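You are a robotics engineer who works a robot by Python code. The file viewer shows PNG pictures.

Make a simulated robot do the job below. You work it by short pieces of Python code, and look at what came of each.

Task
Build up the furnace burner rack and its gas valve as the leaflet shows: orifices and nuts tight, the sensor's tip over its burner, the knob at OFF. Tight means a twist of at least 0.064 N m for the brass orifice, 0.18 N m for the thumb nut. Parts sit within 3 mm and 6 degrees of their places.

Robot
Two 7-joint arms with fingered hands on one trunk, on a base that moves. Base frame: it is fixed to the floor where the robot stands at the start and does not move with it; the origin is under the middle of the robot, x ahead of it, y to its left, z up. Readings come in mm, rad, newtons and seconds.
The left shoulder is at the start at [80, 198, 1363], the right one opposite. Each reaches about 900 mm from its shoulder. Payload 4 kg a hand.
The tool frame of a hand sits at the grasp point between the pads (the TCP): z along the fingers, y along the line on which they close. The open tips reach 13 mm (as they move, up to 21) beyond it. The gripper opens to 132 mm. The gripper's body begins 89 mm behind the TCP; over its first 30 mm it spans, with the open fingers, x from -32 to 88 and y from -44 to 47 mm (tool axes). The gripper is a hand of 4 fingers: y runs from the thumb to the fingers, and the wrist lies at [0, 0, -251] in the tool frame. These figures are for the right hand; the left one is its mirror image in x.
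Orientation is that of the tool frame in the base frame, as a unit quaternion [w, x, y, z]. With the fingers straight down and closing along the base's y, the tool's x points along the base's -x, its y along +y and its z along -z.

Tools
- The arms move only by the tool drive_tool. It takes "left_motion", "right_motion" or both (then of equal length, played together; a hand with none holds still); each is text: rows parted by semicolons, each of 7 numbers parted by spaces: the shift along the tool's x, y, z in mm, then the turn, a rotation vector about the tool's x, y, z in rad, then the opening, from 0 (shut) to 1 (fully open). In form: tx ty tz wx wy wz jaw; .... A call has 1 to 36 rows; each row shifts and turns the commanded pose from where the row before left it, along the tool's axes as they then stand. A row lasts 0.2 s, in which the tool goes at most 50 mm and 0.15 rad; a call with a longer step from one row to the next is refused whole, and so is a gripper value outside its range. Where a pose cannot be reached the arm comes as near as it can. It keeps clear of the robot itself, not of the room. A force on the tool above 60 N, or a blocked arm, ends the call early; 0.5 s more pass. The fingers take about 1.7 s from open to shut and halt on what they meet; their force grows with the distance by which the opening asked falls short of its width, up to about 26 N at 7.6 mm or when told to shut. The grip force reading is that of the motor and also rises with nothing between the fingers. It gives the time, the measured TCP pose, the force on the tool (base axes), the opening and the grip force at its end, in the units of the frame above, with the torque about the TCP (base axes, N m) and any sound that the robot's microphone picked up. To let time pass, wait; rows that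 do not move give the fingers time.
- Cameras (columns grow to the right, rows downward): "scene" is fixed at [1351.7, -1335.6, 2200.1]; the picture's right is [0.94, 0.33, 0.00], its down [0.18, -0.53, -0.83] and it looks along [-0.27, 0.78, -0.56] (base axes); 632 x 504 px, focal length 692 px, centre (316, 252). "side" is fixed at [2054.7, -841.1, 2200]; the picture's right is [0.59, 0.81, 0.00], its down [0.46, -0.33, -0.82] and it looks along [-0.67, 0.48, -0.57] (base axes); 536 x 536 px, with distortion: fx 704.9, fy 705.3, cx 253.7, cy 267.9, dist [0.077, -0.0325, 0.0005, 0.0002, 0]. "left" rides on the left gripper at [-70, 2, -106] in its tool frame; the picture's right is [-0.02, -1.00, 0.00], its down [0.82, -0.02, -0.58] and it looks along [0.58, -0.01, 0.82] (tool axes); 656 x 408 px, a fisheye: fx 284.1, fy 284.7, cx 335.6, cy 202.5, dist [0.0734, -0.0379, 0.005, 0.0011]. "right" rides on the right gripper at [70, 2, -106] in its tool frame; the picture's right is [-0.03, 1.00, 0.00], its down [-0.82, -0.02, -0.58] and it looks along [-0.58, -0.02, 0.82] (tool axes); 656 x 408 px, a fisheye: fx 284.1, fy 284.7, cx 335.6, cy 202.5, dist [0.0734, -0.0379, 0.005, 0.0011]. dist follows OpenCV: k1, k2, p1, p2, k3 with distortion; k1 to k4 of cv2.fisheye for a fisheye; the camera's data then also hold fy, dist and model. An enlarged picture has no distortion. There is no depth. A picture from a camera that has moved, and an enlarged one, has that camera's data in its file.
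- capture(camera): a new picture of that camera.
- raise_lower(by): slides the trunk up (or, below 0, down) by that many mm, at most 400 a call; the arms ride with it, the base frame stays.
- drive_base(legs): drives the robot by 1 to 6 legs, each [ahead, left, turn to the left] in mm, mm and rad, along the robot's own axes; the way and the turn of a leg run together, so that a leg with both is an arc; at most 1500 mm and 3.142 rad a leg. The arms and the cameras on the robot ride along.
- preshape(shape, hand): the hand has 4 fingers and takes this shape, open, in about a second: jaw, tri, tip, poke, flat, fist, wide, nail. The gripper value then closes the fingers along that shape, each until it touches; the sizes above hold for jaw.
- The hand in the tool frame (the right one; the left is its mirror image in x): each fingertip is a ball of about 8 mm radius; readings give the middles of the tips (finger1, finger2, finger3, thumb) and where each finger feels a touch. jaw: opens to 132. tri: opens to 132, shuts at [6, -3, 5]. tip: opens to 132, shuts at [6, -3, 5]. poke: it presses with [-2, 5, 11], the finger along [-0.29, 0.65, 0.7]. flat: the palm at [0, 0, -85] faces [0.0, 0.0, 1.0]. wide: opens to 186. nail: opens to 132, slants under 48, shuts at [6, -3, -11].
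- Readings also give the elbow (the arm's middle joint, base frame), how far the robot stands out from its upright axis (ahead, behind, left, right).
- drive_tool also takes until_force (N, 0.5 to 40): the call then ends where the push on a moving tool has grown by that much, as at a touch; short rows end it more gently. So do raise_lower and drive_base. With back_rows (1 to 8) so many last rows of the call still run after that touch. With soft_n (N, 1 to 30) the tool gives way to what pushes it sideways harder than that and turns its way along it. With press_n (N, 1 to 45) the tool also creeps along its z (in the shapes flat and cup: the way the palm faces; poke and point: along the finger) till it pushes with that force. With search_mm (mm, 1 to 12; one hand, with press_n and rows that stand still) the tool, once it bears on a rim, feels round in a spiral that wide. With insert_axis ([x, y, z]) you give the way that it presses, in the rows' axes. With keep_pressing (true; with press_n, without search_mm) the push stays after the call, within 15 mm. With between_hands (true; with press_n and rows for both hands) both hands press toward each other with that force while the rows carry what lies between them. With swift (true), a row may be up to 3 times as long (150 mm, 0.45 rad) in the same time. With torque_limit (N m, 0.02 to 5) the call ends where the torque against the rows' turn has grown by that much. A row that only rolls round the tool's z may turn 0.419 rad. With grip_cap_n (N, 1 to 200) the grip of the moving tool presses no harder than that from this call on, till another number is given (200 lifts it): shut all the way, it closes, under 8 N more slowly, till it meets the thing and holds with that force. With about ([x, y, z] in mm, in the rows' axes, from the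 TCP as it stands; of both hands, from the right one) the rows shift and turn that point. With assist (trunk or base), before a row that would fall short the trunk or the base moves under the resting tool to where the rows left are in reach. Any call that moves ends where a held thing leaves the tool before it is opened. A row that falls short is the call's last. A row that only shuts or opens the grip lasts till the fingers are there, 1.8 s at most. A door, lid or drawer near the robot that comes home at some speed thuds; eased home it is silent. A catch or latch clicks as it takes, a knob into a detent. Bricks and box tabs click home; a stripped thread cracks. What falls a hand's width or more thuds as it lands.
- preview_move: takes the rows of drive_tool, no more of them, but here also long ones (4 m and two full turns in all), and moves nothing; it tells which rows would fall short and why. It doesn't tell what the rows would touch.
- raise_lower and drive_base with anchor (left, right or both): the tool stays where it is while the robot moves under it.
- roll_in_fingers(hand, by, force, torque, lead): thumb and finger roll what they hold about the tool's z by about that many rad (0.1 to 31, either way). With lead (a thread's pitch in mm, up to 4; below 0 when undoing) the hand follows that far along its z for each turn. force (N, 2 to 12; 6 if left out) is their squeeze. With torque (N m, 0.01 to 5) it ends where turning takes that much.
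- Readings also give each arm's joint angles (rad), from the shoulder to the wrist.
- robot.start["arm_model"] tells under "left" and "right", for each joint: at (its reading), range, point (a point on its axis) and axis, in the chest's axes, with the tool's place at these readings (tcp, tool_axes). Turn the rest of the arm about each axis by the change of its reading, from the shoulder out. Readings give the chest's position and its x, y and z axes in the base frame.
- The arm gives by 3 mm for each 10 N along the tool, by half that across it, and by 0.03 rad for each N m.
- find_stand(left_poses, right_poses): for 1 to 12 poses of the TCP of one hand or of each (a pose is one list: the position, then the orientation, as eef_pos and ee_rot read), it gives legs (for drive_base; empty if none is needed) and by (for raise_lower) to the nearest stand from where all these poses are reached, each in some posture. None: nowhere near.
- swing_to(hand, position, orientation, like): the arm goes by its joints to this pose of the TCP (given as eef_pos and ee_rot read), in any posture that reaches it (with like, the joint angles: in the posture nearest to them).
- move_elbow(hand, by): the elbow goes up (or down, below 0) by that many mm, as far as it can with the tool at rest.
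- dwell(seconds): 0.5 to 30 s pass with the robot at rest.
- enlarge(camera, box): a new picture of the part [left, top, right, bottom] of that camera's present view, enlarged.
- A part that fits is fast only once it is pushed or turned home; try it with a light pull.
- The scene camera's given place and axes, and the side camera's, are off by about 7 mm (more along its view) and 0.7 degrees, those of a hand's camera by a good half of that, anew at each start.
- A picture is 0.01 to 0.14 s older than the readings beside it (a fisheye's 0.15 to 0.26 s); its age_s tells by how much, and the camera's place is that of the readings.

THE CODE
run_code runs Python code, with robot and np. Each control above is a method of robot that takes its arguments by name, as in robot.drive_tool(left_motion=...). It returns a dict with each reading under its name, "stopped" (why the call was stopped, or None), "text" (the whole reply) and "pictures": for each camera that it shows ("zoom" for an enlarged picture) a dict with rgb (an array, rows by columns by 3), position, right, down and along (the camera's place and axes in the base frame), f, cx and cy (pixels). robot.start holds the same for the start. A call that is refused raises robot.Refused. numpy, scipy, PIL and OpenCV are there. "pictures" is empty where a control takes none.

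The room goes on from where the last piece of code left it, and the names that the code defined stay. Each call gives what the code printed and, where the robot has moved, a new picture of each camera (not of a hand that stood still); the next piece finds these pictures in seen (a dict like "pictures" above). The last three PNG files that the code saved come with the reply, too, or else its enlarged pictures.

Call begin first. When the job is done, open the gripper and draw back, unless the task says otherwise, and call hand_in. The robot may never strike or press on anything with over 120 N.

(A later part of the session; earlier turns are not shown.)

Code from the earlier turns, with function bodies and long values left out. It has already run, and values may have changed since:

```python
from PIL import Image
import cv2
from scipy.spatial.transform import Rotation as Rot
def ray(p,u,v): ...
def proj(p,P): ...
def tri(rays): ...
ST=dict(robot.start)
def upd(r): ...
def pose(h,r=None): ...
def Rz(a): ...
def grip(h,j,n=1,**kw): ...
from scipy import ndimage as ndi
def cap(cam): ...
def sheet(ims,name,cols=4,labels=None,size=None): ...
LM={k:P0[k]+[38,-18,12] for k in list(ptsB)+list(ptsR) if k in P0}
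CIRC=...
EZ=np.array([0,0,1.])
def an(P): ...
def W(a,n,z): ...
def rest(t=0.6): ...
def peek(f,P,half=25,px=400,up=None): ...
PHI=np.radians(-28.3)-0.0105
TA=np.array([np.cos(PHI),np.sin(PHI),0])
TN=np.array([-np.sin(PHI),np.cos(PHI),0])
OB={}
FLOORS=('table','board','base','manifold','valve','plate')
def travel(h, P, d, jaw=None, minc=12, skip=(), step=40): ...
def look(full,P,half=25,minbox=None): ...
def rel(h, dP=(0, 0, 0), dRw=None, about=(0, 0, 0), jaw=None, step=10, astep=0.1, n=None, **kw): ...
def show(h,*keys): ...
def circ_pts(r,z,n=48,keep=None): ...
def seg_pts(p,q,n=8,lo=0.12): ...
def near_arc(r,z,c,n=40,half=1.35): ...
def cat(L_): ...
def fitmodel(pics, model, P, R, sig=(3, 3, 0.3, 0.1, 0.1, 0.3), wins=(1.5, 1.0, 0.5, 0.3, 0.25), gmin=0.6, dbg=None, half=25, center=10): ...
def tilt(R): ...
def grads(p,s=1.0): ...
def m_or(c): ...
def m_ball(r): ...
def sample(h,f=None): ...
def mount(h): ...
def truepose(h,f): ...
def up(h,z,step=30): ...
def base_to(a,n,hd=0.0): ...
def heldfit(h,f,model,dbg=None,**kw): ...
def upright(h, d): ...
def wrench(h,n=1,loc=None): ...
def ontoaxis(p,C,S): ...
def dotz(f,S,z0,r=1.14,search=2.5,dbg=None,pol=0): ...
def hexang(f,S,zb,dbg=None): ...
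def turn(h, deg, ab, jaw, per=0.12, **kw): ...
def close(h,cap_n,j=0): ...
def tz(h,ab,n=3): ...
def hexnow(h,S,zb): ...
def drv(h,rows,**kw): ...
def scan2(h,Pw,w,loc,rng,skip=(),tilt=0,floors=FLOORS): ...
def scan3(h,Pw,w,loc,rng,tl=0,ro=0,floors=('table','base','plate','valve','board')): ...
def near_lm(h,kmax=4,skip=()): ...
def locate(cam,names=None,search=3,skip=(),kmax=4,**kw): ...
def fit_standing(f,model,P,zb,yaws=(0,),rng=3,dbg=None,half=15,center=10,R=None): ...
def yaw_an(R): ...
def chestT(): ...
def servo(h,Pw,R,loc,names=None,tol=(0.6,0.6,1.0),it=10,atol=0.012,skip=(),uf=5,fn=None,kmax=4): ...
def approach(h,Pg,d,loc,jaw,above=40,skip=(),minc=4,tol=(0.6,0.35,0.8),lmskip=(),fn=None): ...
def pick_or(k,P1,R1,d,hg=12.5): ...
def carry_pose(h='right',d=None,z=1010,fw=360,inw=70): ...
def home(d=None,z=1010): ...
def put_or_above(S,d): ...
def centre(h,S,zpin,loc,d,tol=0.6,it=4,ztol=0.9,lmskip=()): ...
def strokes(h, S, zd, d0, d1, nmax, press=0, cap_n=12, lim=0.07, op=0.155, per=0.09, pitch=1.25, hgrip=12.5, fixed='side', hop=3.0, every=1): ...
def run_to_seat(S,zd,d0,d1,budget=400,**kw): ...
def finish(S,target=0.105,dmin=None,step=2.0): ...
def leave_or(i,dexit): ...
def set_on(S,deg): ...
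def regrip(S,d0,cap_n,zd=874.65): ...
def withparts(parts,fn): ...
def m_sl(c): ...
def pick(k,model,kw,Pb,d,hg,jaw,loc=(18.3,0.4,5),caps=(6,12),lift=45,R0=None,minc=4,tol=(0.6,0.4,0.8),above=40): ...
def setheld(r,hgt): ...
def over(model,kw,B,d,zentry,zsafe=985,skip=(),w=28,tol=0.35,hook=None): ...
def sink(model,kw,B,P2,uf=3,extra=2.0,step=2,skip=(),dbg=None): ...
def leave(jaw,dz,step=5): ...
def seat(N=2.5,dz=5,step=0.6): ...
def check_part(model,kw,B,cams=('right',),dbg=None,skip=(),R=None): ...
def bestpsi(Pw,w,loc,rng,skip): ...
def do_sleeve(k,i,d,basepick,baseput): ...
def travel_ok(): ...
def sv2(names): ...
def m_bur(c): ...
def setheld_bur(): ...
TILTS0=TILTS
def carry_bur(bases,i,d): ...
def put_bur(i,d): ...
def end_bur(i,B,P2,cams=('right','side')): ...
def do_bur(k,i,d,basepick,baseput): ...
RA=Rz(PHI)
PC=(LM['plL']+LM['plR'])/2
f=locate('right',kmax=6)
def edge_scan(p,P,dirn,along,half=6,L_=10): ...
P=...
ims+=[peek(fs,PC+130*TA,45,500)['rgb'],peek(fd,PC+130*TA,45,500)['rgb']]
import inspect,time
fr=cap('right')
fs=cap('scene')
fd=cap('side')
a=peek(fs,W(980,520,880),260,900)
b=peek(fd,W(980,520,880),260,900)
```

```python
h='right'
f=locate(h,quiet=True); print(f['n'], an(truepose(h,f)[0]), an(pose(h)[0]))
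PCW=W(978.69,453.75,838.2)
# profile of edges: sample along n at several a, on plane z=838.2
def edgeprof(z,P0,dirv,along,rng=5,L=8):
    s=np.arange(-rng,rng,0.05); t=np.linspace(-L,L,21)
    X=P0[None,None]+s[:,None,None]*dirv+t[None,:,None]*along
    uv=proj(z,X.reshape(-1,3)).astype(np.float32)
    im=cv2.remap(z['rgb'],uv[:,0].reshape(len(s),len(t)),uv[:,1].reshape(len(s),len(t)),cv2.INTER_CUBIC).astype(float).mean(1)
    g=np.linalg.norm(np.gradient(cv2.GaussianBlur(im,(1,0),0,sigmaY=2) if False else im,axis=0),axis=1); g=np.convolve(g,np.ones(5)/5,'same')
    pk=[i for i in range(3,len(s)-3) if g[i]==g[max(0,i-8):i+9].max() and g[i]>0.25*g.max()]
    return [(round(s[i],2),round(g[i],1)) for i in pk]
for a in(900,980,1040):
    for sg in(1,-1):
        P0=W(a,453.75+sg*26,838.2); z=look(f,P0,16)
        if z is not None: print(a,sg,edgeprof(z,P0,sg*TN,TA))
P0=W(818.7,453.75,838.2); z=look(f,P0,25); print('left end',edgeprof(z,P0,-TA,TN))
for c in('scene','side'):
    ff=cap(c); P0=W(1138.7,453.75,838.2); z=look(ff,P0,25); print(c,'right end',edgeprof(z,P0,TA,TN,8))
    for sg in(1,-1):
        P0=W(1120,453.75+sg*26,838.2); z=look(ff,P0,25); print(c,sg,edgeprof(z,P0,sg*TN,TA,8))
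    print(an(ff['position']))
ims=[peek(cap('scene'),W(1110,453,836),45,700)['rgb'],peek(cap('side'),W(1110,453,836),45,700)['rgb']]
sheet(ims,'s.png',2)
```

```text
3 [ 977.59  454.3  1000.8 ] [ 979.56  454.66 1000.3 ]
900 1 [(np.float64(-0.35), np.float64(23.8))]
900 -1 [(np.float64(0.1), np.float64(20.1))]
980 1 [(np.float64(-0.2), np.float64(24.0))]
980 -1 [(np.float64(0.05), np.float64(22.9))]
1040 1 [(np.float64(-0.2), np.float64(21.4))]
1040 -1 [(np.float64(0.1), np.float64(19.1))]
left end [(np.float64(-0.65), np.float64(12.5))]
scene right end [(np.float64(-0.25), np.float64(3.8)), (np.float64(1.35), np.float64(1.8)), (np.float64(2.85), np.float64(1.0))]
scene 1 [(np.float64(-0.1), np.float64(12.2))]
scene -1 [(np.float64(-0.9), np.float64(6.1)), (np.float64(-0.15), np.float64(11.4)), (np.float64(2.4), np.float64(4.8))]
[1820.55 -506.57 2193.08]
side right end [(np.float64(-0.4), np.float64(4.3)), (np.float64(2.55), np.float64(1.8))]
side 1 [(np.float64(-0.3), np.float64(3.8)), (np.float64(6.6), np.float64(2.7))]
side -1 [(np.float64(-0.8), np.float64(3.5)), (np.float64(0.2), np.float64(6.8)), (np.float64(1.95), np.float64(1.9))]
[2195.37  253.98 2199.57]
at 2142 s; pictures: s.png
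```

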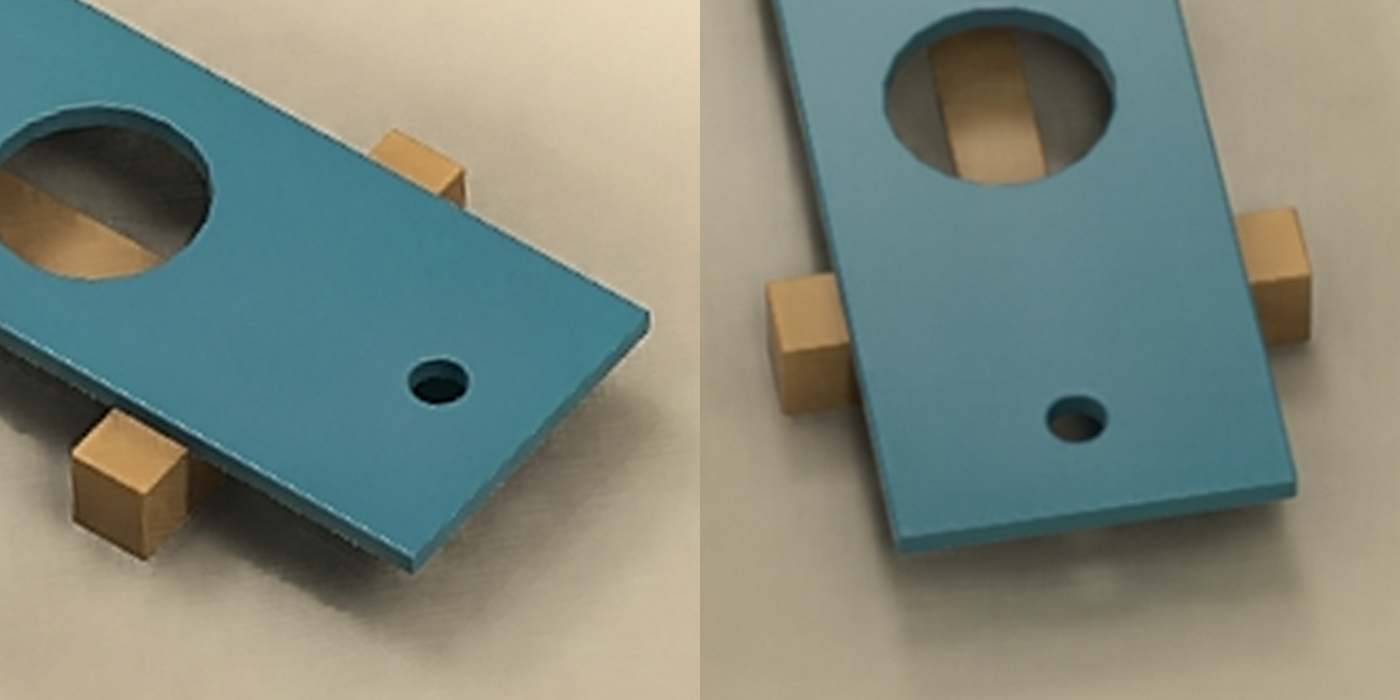

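```python
def tips(h='right'):
    p,R=pose(h); t=ST[h+'_fingertips']
    return t
print(ST['right_fingertips'], ST['right_shape'] if 'right_shape' in ST else None)
upd(robot.preshape(shape='jaw',hand='right')); grip(h,0.5); rest()
p,R=pose(h); print(ST['right_fingertips'])
Pg=W(978.69,453.75,836.0)
f=approach(h,Pg,90,(0,0,5),0.5,above=40,skip=['plate'],minc=3,tol=(0.6,0.4,0.5))
show(h,'fingertips'); print(an(truepose(h,f)[0]))
ims=[peek(cap('scene'),Pg,70,700)['rgb'],peek(cap('side'),Pg,70,700)['rgb']]
sheet(ims,'s.png',2)
```

```text
[[18.1, 44.2, 5.5], [-18.0, 43.9, 5.1], [-17.8, -43.9, 5.6], [18.4, -43.8, 6.0]] tip
[[18.1, 40.8, 5.3], [-17.5, 41.5, 5.4], [-18.8, -40.7, 4.9], [17.7, -40.8, 4.6]]
  descent clearance ('b3', np.float64(67.41072902177918))
  servo it 1 e(tool) [-0.09 -0.33  0.65] ang [-1.91 -0.68 -0.18] n 3 OK
  servo it 1 e(tool) [-0.09 -0.12 -0.43] ang [-1.47  0.07 -1.2 ] n 3 OK
   force [0.6, 0.1, 0.3] | ft_torque [0.01, 0.0, 0.02] | grip_width 65.8 | gripper_force 0.0 | fingertips [[18.1, 40.8, 5.3], [-17.5, 41.5, 5.4], [-18.8, -40.7, 4.9], [17.7, -40.8, 4.6]] | tcp [979.07 453.7  838.8 ] psi 89.9
   > right_mean force: [-0.13, -0.19, 0.11]
   > stops so far: 2, the hardest at 62 N
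[978.78 453.62 840.57]
at 2152 s; pictures: scene, right, side, s.png
```

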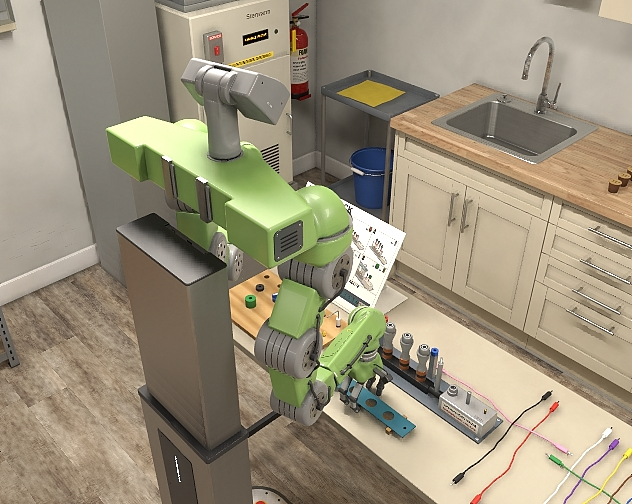

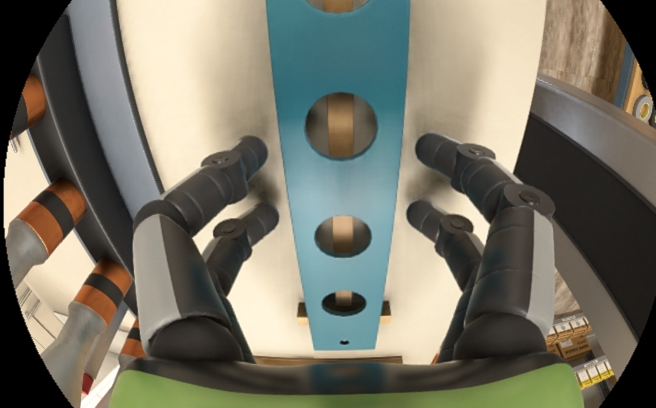

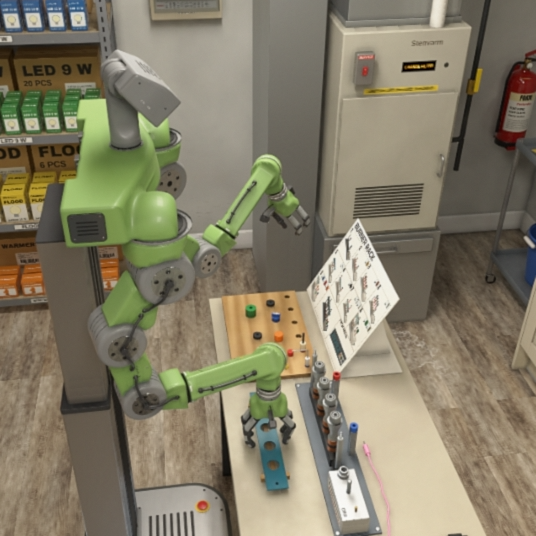

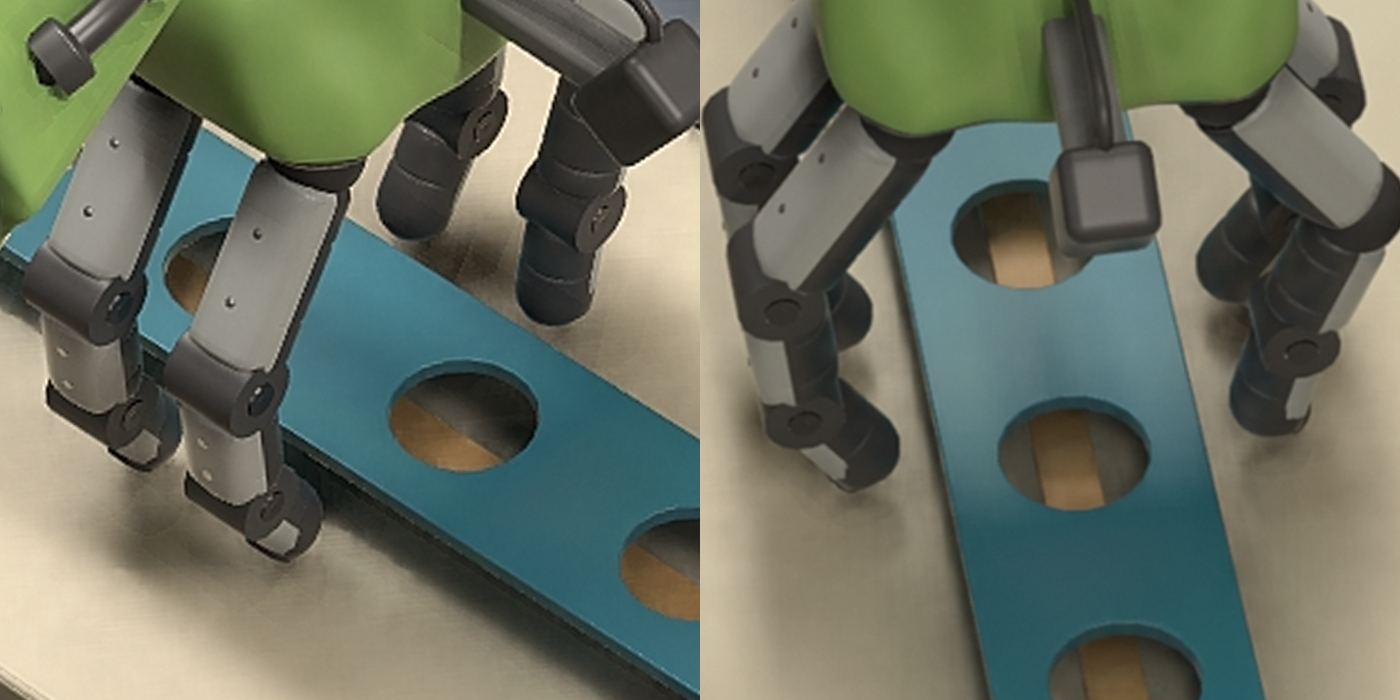

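```python
def m_pl(c):
    L_=[]
    for i in range(4):
        P,T=circ_pts(15,0,40); L_.append((P+[-89.91+59.94*i,0,0],T))
    for s in(-1,1):
        P,T=circ_pts(4,0,30); L_.append((P+[s*144.75,0,0],T))
        L_.append(seg_pts((s*159.6,-26,0),(s*159.6,26,0),14,0.08))
        L_.append(seg_pts((-159.6,s*25.95,0),(159.6,s*25.95,0),70,0.01))
    return cat(L_)
def platefit(P,R,cams=('right','scene','side'),f=None,wins=(1.5,1.0,0.5,0.3,0.25),dbg=None,skip=()):
    pics=[]
    for c in cams:
        ff=(f or locate(c,quiet=True,skip=skip)) if c=='right' else cap(c)
        for x,hf in(((-135,35),(-60,50),(20,45)) if c=='right' else ((-130,45),(130,45))):
            z=look(ff,P+R[:,0]*x,hf)
            if z is not None: pics.append(z)
    P2,R2,inl=fitmodel(pics,m_pl,P,R,sig=(3,3,3,0.05,0.03,0.03),wins=wins,center=0)
    if dbg is not None:
        for z in pics:
            im=z['rgb'].copy(); M,_=m_pl(None)
            for u,v in proj(z,P2+M@R2.T):
                if abs(u)<5000 and abs(v)<5000: cv2.circle(im,(int(round(u*4)),int(round(v*4))),4,(255,255,0),-1,cv2.LINE_AA,2)
            dbg.append(im)
    print('  plate',an(P2),'rot(mrad)',an(Rot.from_matrix(R2@RA.T).as_rotvec())*1000,'L',an(P2-144.75*R2[:,0]),'R',an(P2+144.75*R2[:,0]),'inl %.2f'%inl)
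    return P2,R2
ims=[]
P1,R1=platefit(PCW,RA,dbg=ims)
close(h,6); show(h,'fingertips')
close(h,16); show(h,'fingertips')
PLN=['plL','plR','plH1','plH2','plH3','plH4']
P1,R1=platefit(PCW,RA,cams=('scene','side'))
sheet(ims,'s.png',4,size=480)
```

```text
plate [978.65 453.73 837.98] rot(mrad) [-0.81  0.18  1.22] L [833.9  453.56 838.  ] R [1123.4   453.91  837.95] inl 0.41
   force [0.9, 0.4, -0.9] | ft_torque [0.0, 0.01, -0.03] | grip_width 46.5 | gripper_force 5.4 | fingertips [[18.2, 31.6, 5.2], [-17.6, 32.0, 6.2], [-17.7, -32.3, 4.9], [17.8, -32.0, 5.0]] | tcp [979.11 453.83 838.7 ] psi 90.1
   > right_mean force: [-0.16, 0.26, 0.12]
   > right_touch: [[18.0, 26.8, 4.3], [-17.7, 25.7, 4.5], [-18.2, -26.0, 5.3], [18.0, -26.7, 5.1]]
   > stops so far: 2, the hardest at 62 N
   force [-0.1, -0.8, 3.7] | ft_torque [0.04, 0.0, 0.03] | grip_width 21.1 | gripper_force 15.6 | fingertips [[17.8, 4.9, -1.2], [-18.1, 6.9, -0.4], [-19.0, -8.6, 0.5], [17.9, -11.0, 0.5]] | tcp [979.82 455.03 840.2 ] psi 90.1
   > right_mean force: [0.0, -0.17, 1.04]
   > right_touch: [[17.8, -0.8, -0.7], [-19.0, 1.6, -0.2], [-18.4, -3.3, -0.2], [18.9, -4.5, 1.1]]
   > stops so far: 2, the hardest at 62 N
  plate [979.04 452.98 838.64] rot(mrad) [3.87 4.08 0.78] L [834.3  452.87 839.23] R [1123.79  453.1   838.05] inl 0.11
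at 2155 s; pictures: scene, right, side, s.png
```

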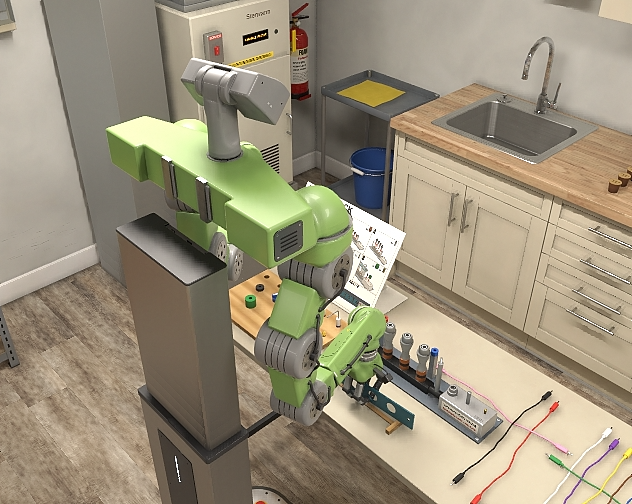

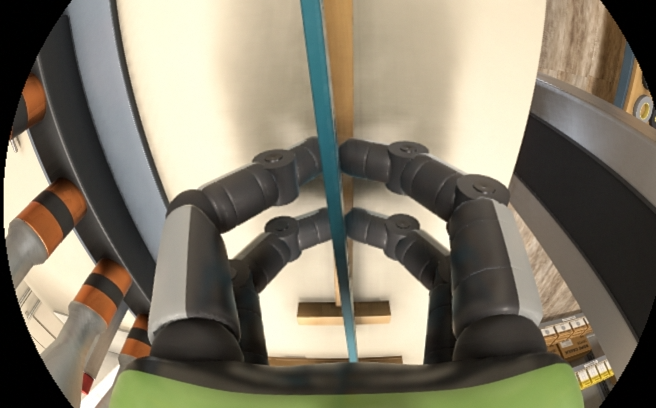

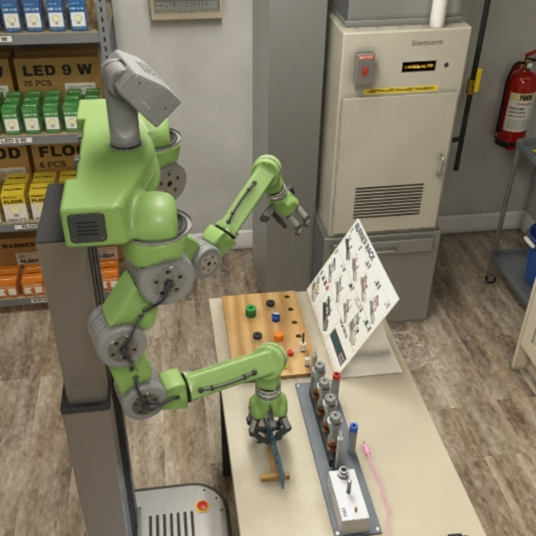

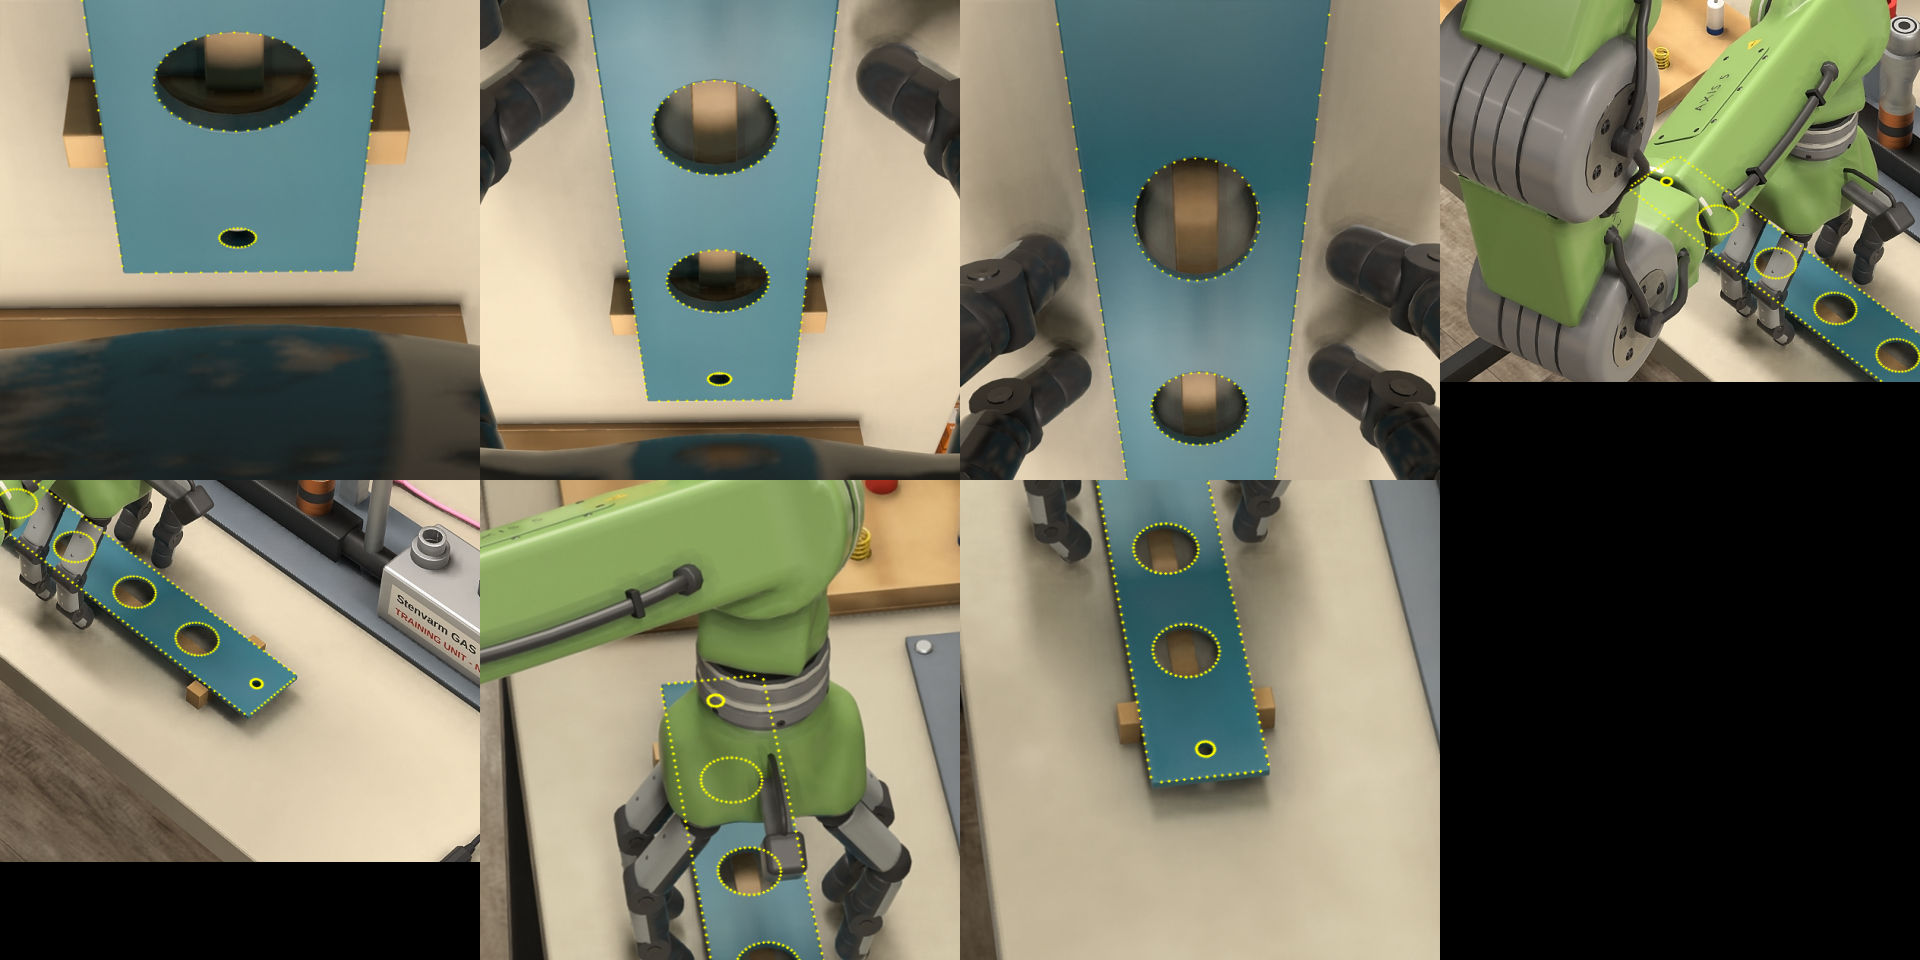

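```python
for k in PLN: 
    if k in CIRC: globals().setdefault('CIRC_OLD',{})[k]=CIRC.pop(k)
rest(); show(h,'fingertips')
fr=cap('right'); Pg=W(1010,453.75,850)
ims=[peek(cap('scene'),Pg,150,950)['rgb'],peek(cap('side'),Pg,150,950)['rgb']]
sheet(ims,'s.png',2)
p,R=pose(h)
ims=[peek(fr,W(985,455,840),45,900,up=TA)['rgb'],peek(fr,W(880,455,840),60,900,up=TA)['rgb']]
sheet(ims,'r.png',2)
```

```text
force [-0.4, -0.6, 4.4] | ft_torque [0.03, 0.06, 0.04] | grip_width 18.8 | gripper_force 16.0 | fingertips [[17.8, 4.9, -1.2], [-17.7, 7.3, -0.8], [-19.0, -8.6, 0.5], [18.3, -10.7, 1.4]] | tcp [979.73 454.98 840.7 ] psi 90.1
   > right_mean force: [0.58, -0.59, 3.86]
   > right_touch: [[17.9, 0.0, -0.7], [-19.0, 1.9, -0.1], [-17.6, -3.3, -0.4], [19.1, -4.9, 0.8]]
   > stops so far: 2, the hardest at 62 N
at 2155 s; pictures: scene, side, s.png, r.png
```

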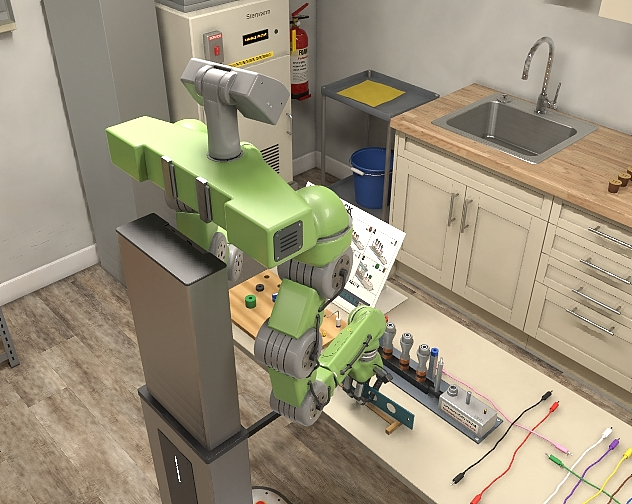

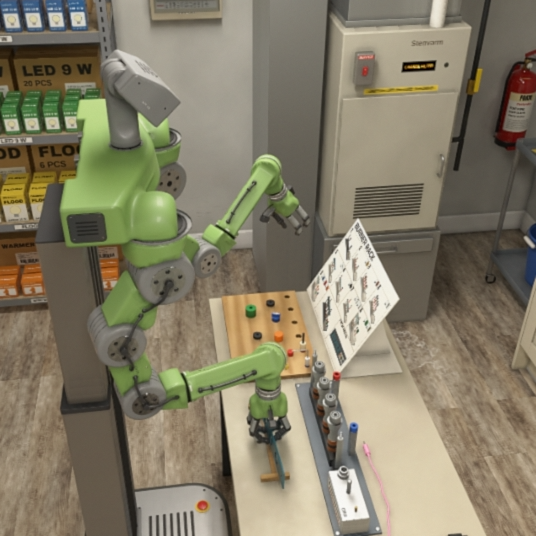

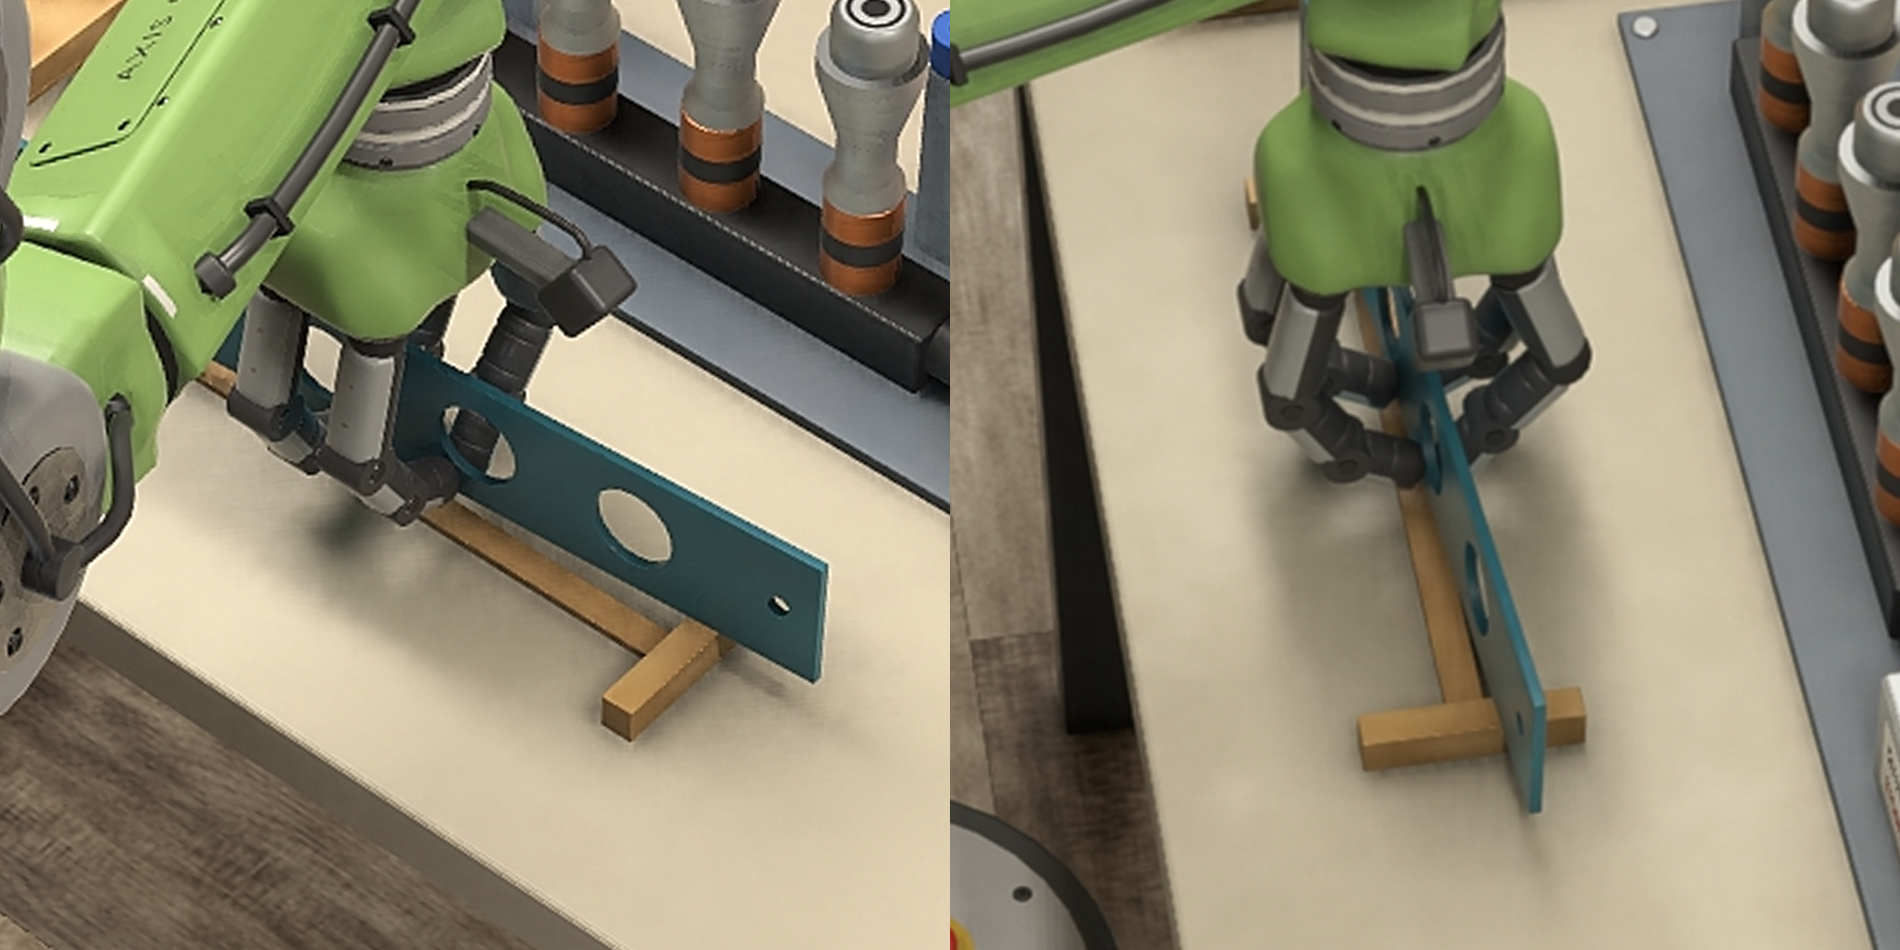

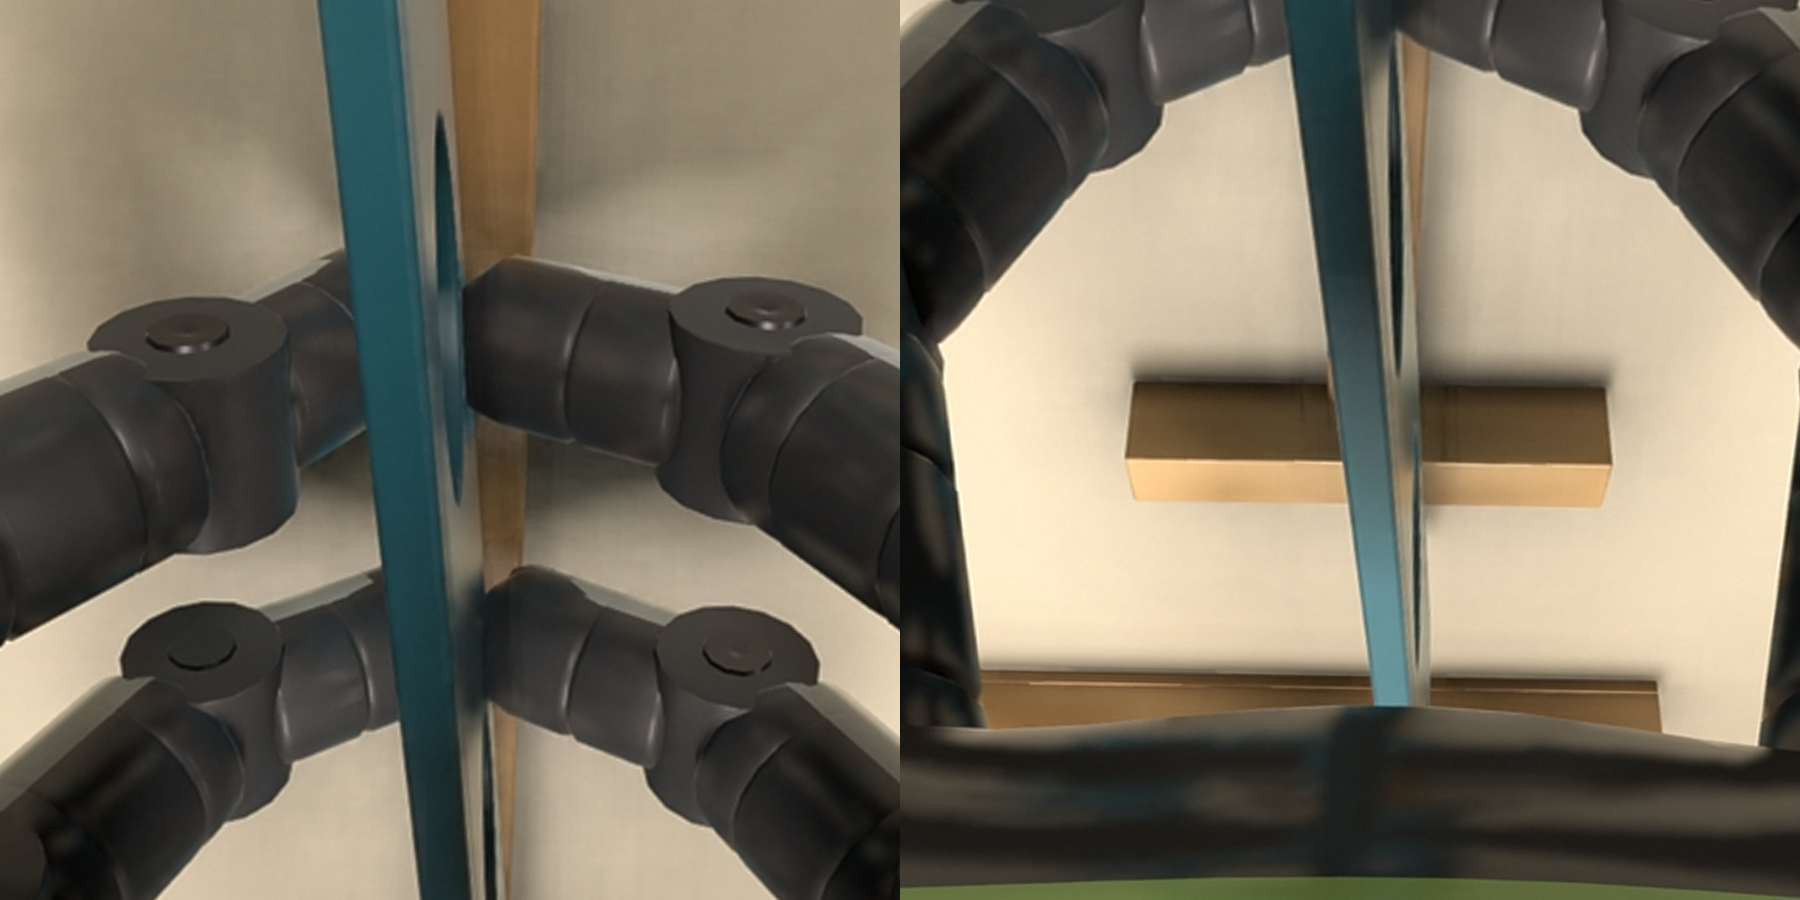

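```python
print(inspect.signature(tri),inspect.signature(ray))
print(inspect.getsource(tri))
fs=cap('scene'); fd=cap('side')
A=peek(fs,W(1095,455,845),70,950); B=peek(fd,W(1095,455,845),70,950)
def gridim(q,step=50):
    im=q['rgb'].copy()
    for x in range(0,im.shape[1],step):
        for y in range(0,im.shape[0],step): cv2.circle(im,(x,y),1,(255,0,255),-1)
    for x in range(0,im.shape[1],100): cv2.putText(im,str(x),(x+2,10),0,0.35,(255,0,255),1); cv2.putText(im,str(x),(2,x+10),0,0.35,(255,0,255),1)
    return im
sheet([gridim(A),gridim(B)],'s.png',2)
```

```text
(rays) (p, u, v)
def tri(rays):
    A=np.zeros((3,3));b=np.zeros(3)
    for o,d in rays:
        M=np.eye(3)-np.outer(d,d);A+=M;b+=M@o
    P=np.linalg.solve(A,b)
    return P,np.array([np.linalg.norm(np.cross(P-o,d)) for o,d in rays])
at 2155 s; pictures: s.png
```

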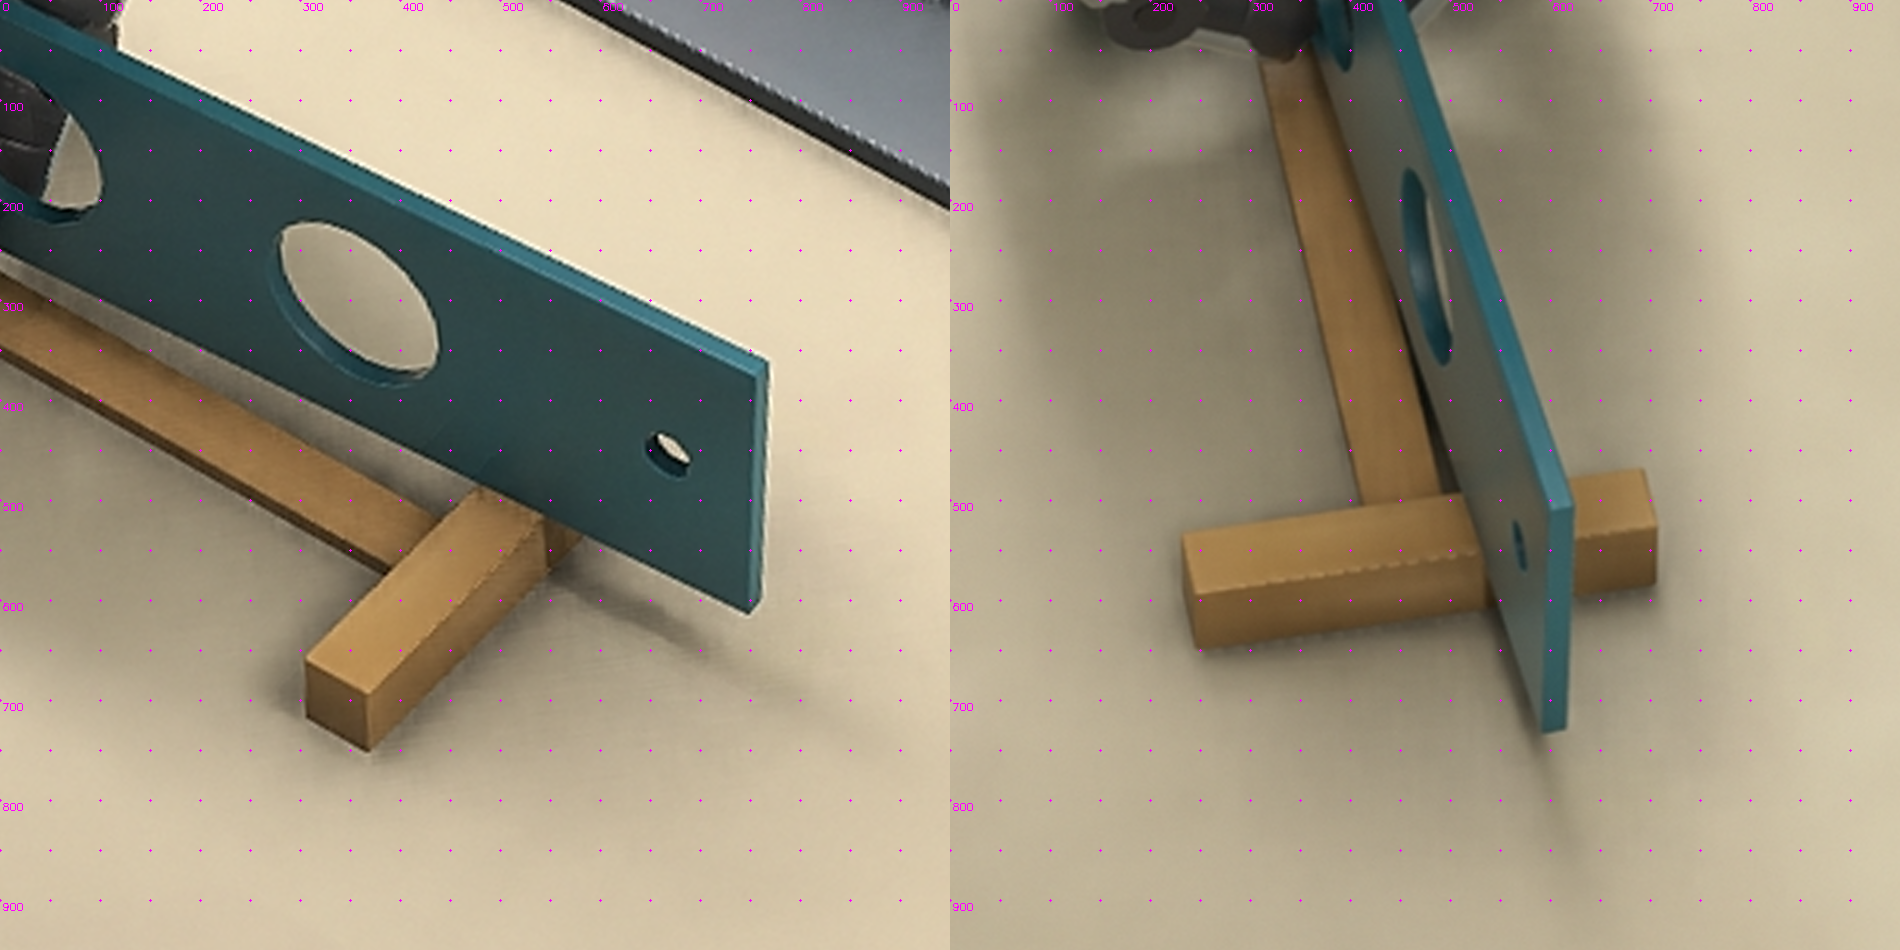

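```python
def tr(a,b):
    P,e=tri([ray(A,*a),ray(B,b[0]-950,b[1])]); return an(P),e
print('top corner',tr((757,377),(1551,509)))
print('bot corner',tr((749,613),(1544,732)))
print('small hole',tr((667,454),(1520,545)))
print('hole4',tr((352,303),(1427,266)))
print('foot top near-right',tr((367,693),(1193,594)),'near-left',tr((305,660),(1183,536)),'bottom',tr((370,751),(1198,650)))
# spine near edge: ray/plane at two heights
for z in(824,825,826,827,828):
    o,d=ray(A,200,440); P=o+d*(z-o[2])/d[2]; o2,d2=ray(B,1315-950,300); P2=o2+d2*(z-o2[2])/d2[2]; print(z,an(P),an(P2))
```

```text
top corner (array([1137.98,  465.44,  885.94]), array([0.17, 0.17]))
bot corner (array([1138.07,  464.81,  834.94]), array([0.16, 0.16]))
small hole (array([1123.46,  463.86,  860.84]), array([0.06, 0.06]))
hole4 (array([1068.39,  460.22,  860.46]), array([0.07, 0.07]))
foot top near-right (array([1102.52,  418.97,  834.24]), array([0.05, 0.05])) near-left (array([1090.65,  419.44,  833.12]), array([0.09, 0.09])) bottom (array([1102.53,  419.5 ,  820.8 ]), array([0.03, 0.03]))
824 [1046.64  450.71  824.  ] [1041.24  447.96  824.  ]
825 [1047.2   450.01  825.  ] [1042.08  447.82  825.  ]
826 [1047.77  449.31  826.  ] [1042.91  447.68  826.  ]
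827 [1048.34  448.62  827.  ] [1043.75  447.54  827.  ]
828 [1048.9   447.92  828.  ] [1044.59  447.4   828.  ]
at 2155 s; pictures: none, as the robot has not moved
```

```python
r=rel(h,[0,0,5],step=1.5); rest(); F,Tq=wrench(h,3); print('F',an(F),'T',an(Tq))
Rv=RA@Rz(0.069)@Rot.from_rotvec([np.pi/2,0,0]).as_matrix()
def vfit(P,R,dbg=None):
    pics=[]
    for c in('scene','side'):
        ff=cap(c)
        for x,hf in((110,55),):
            z=look(ff,P+R[:,0]*x,hf); pics.append(z)
    P2,R2,inl=fitmodel(pics,m_pl,P,R,sig=(3,3,3,0.1,0.05,0.05),wins=(3,2,1.5,1.0,0.5,0.3),center=0)
    if dbg is not None:
        for z in pics:
            im=z['rgb'].copy(); M,_=m_pl(None)
            for u,v in proj(z,P2+M@R2.T):
                if abs(u)<5000 and abs(v)<5000: cv2.circle(im,(int(round(u*4)),int(round(v*4))),4,(255,255,0),-1,cv2.LINE_AA,2)
            dbg.append(im)
    print('  plate',an(P2),'x',an(R2[:,0]),'y',an(R2[:,1]),'inl %.2f'%inl); return P2,R2
ims=[]
Pv,Rv=vfit(W(978.8,454.1,864),Rv,ims); show(h,'fingertips')
sheet(ims,'s.png',2,size=900)
```

```text
F [ 0.04  0.05 -1.43] T [ 0.    0.01 -0.  ]
  plate [979.26 453.61 862.94] x [1.   0.06 0.01] y [-0.01  0.03  1.  ] inl 0.48
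   force [0.2, 0.1, -1.8] | ft_torque [0.02, 0.02, -0.02] | grip_width 18.9 | gripper_force 16.4 | fingertips [[17.8, 4.9, -1.2], [-17.7, 7.3, -0.8], [-18.1, -7.7, 1.6], [18.3, -10.7, 1.4]] | tcp [980.83 453.19 844.  ] psi 90.1
   > right_mean force: [0.09, 0.07, -1.38]
   > right_touch: [[18.1, -0.9, -1.2], [-19.4, 0.8, -0.3], [-17.4, -4.0, 1.2], [18.9, -5.3, 1.2]]
   > stops so far: 2, the hardest at 62 N
at 2159 s; pictures: scene, side, s.png
```

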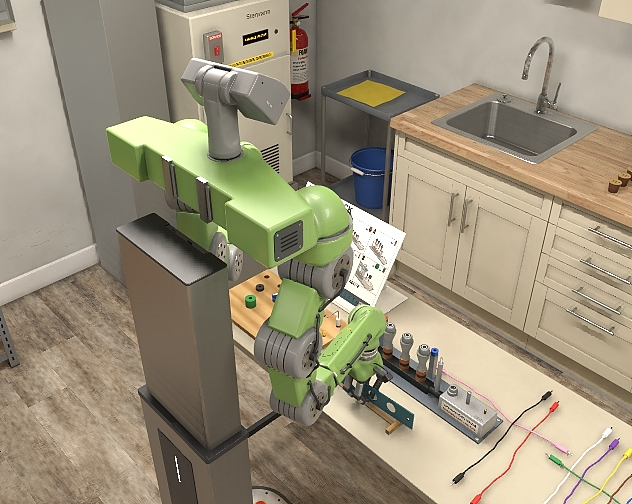

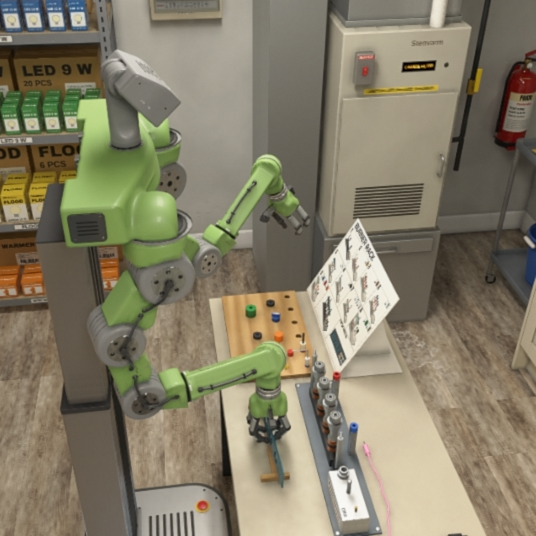

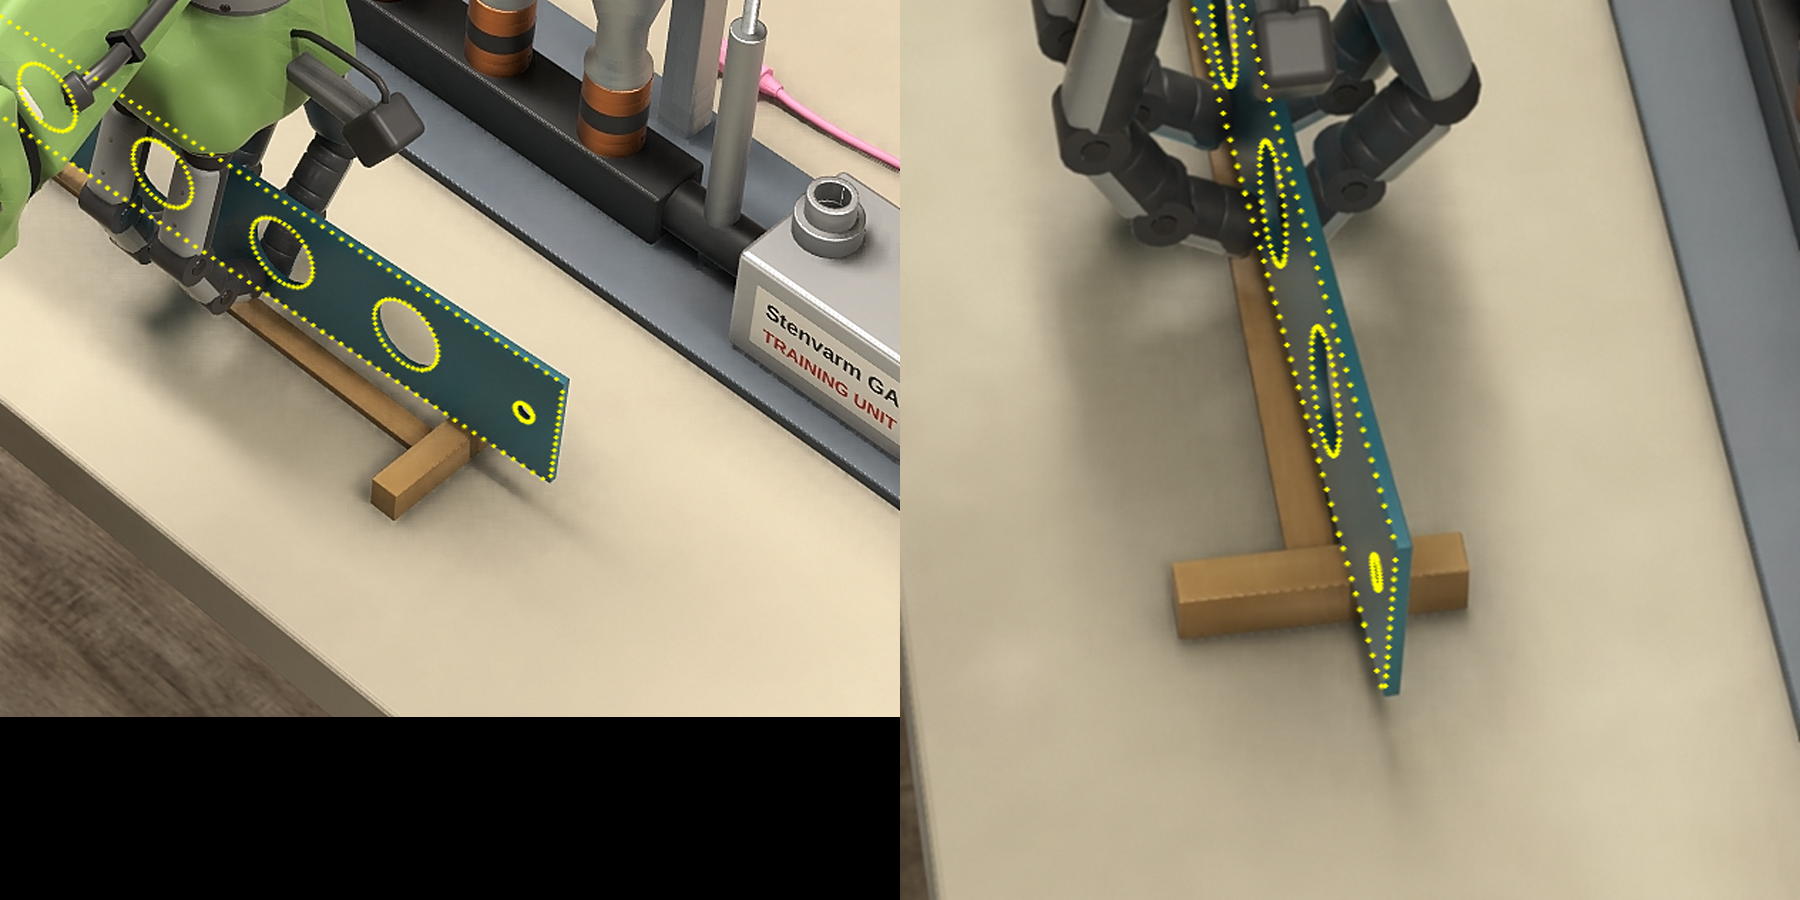

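```python
dR=Rot.from_rotvec(-TA*np.radians(10)).as_matrix()@Rz(-0.06)
rel(h,[0,0,2],step=1)
r=rel(h,-TN*25.8,dR,about=(0,-1,7.5),step=2.5,astep=0.02,until_force=3); rest()
Pe=Pv-26*Rv[:,1]; Pv2=Pe+[0,0,2]-TN*25.8+26*(dR@Rv)[:,1]
ims=[]; Pv,Rv=vfit(Pv2,dR@Rv,ims); print('lower edge',an(Pv-26*Rv[:,1])); show(h)
sheet(ims,'s.png',2,size=900)
```

```text
plate [978.56 433.06 864.92] x [ 1.   -0.01  0.  ] y [-0.    0.21  0.98] inl 0.45
lower edge [978.59 427.7  839.48]
   force [-0.2, -0.3, -1.5] | ft_torque [-0.01, 0.03, -0.02] | grip_width 18.1 | gripper_force 15.4 | tcp [979.81 431.04 844.8 ] psi 86.3
   > right_mean force: [0.28, -0.16, -1.45]
   > right_touch: [[17.5, -0.9, 0.8], [-18.2, 1.6, 0.3], [-17.6, -2.9, -0.5], [19.2, -5.2, 0.4]]
   > stops so far: 2, the hardest at 62 N
at 2162 s; pictures: scene, right, side, s.png
```

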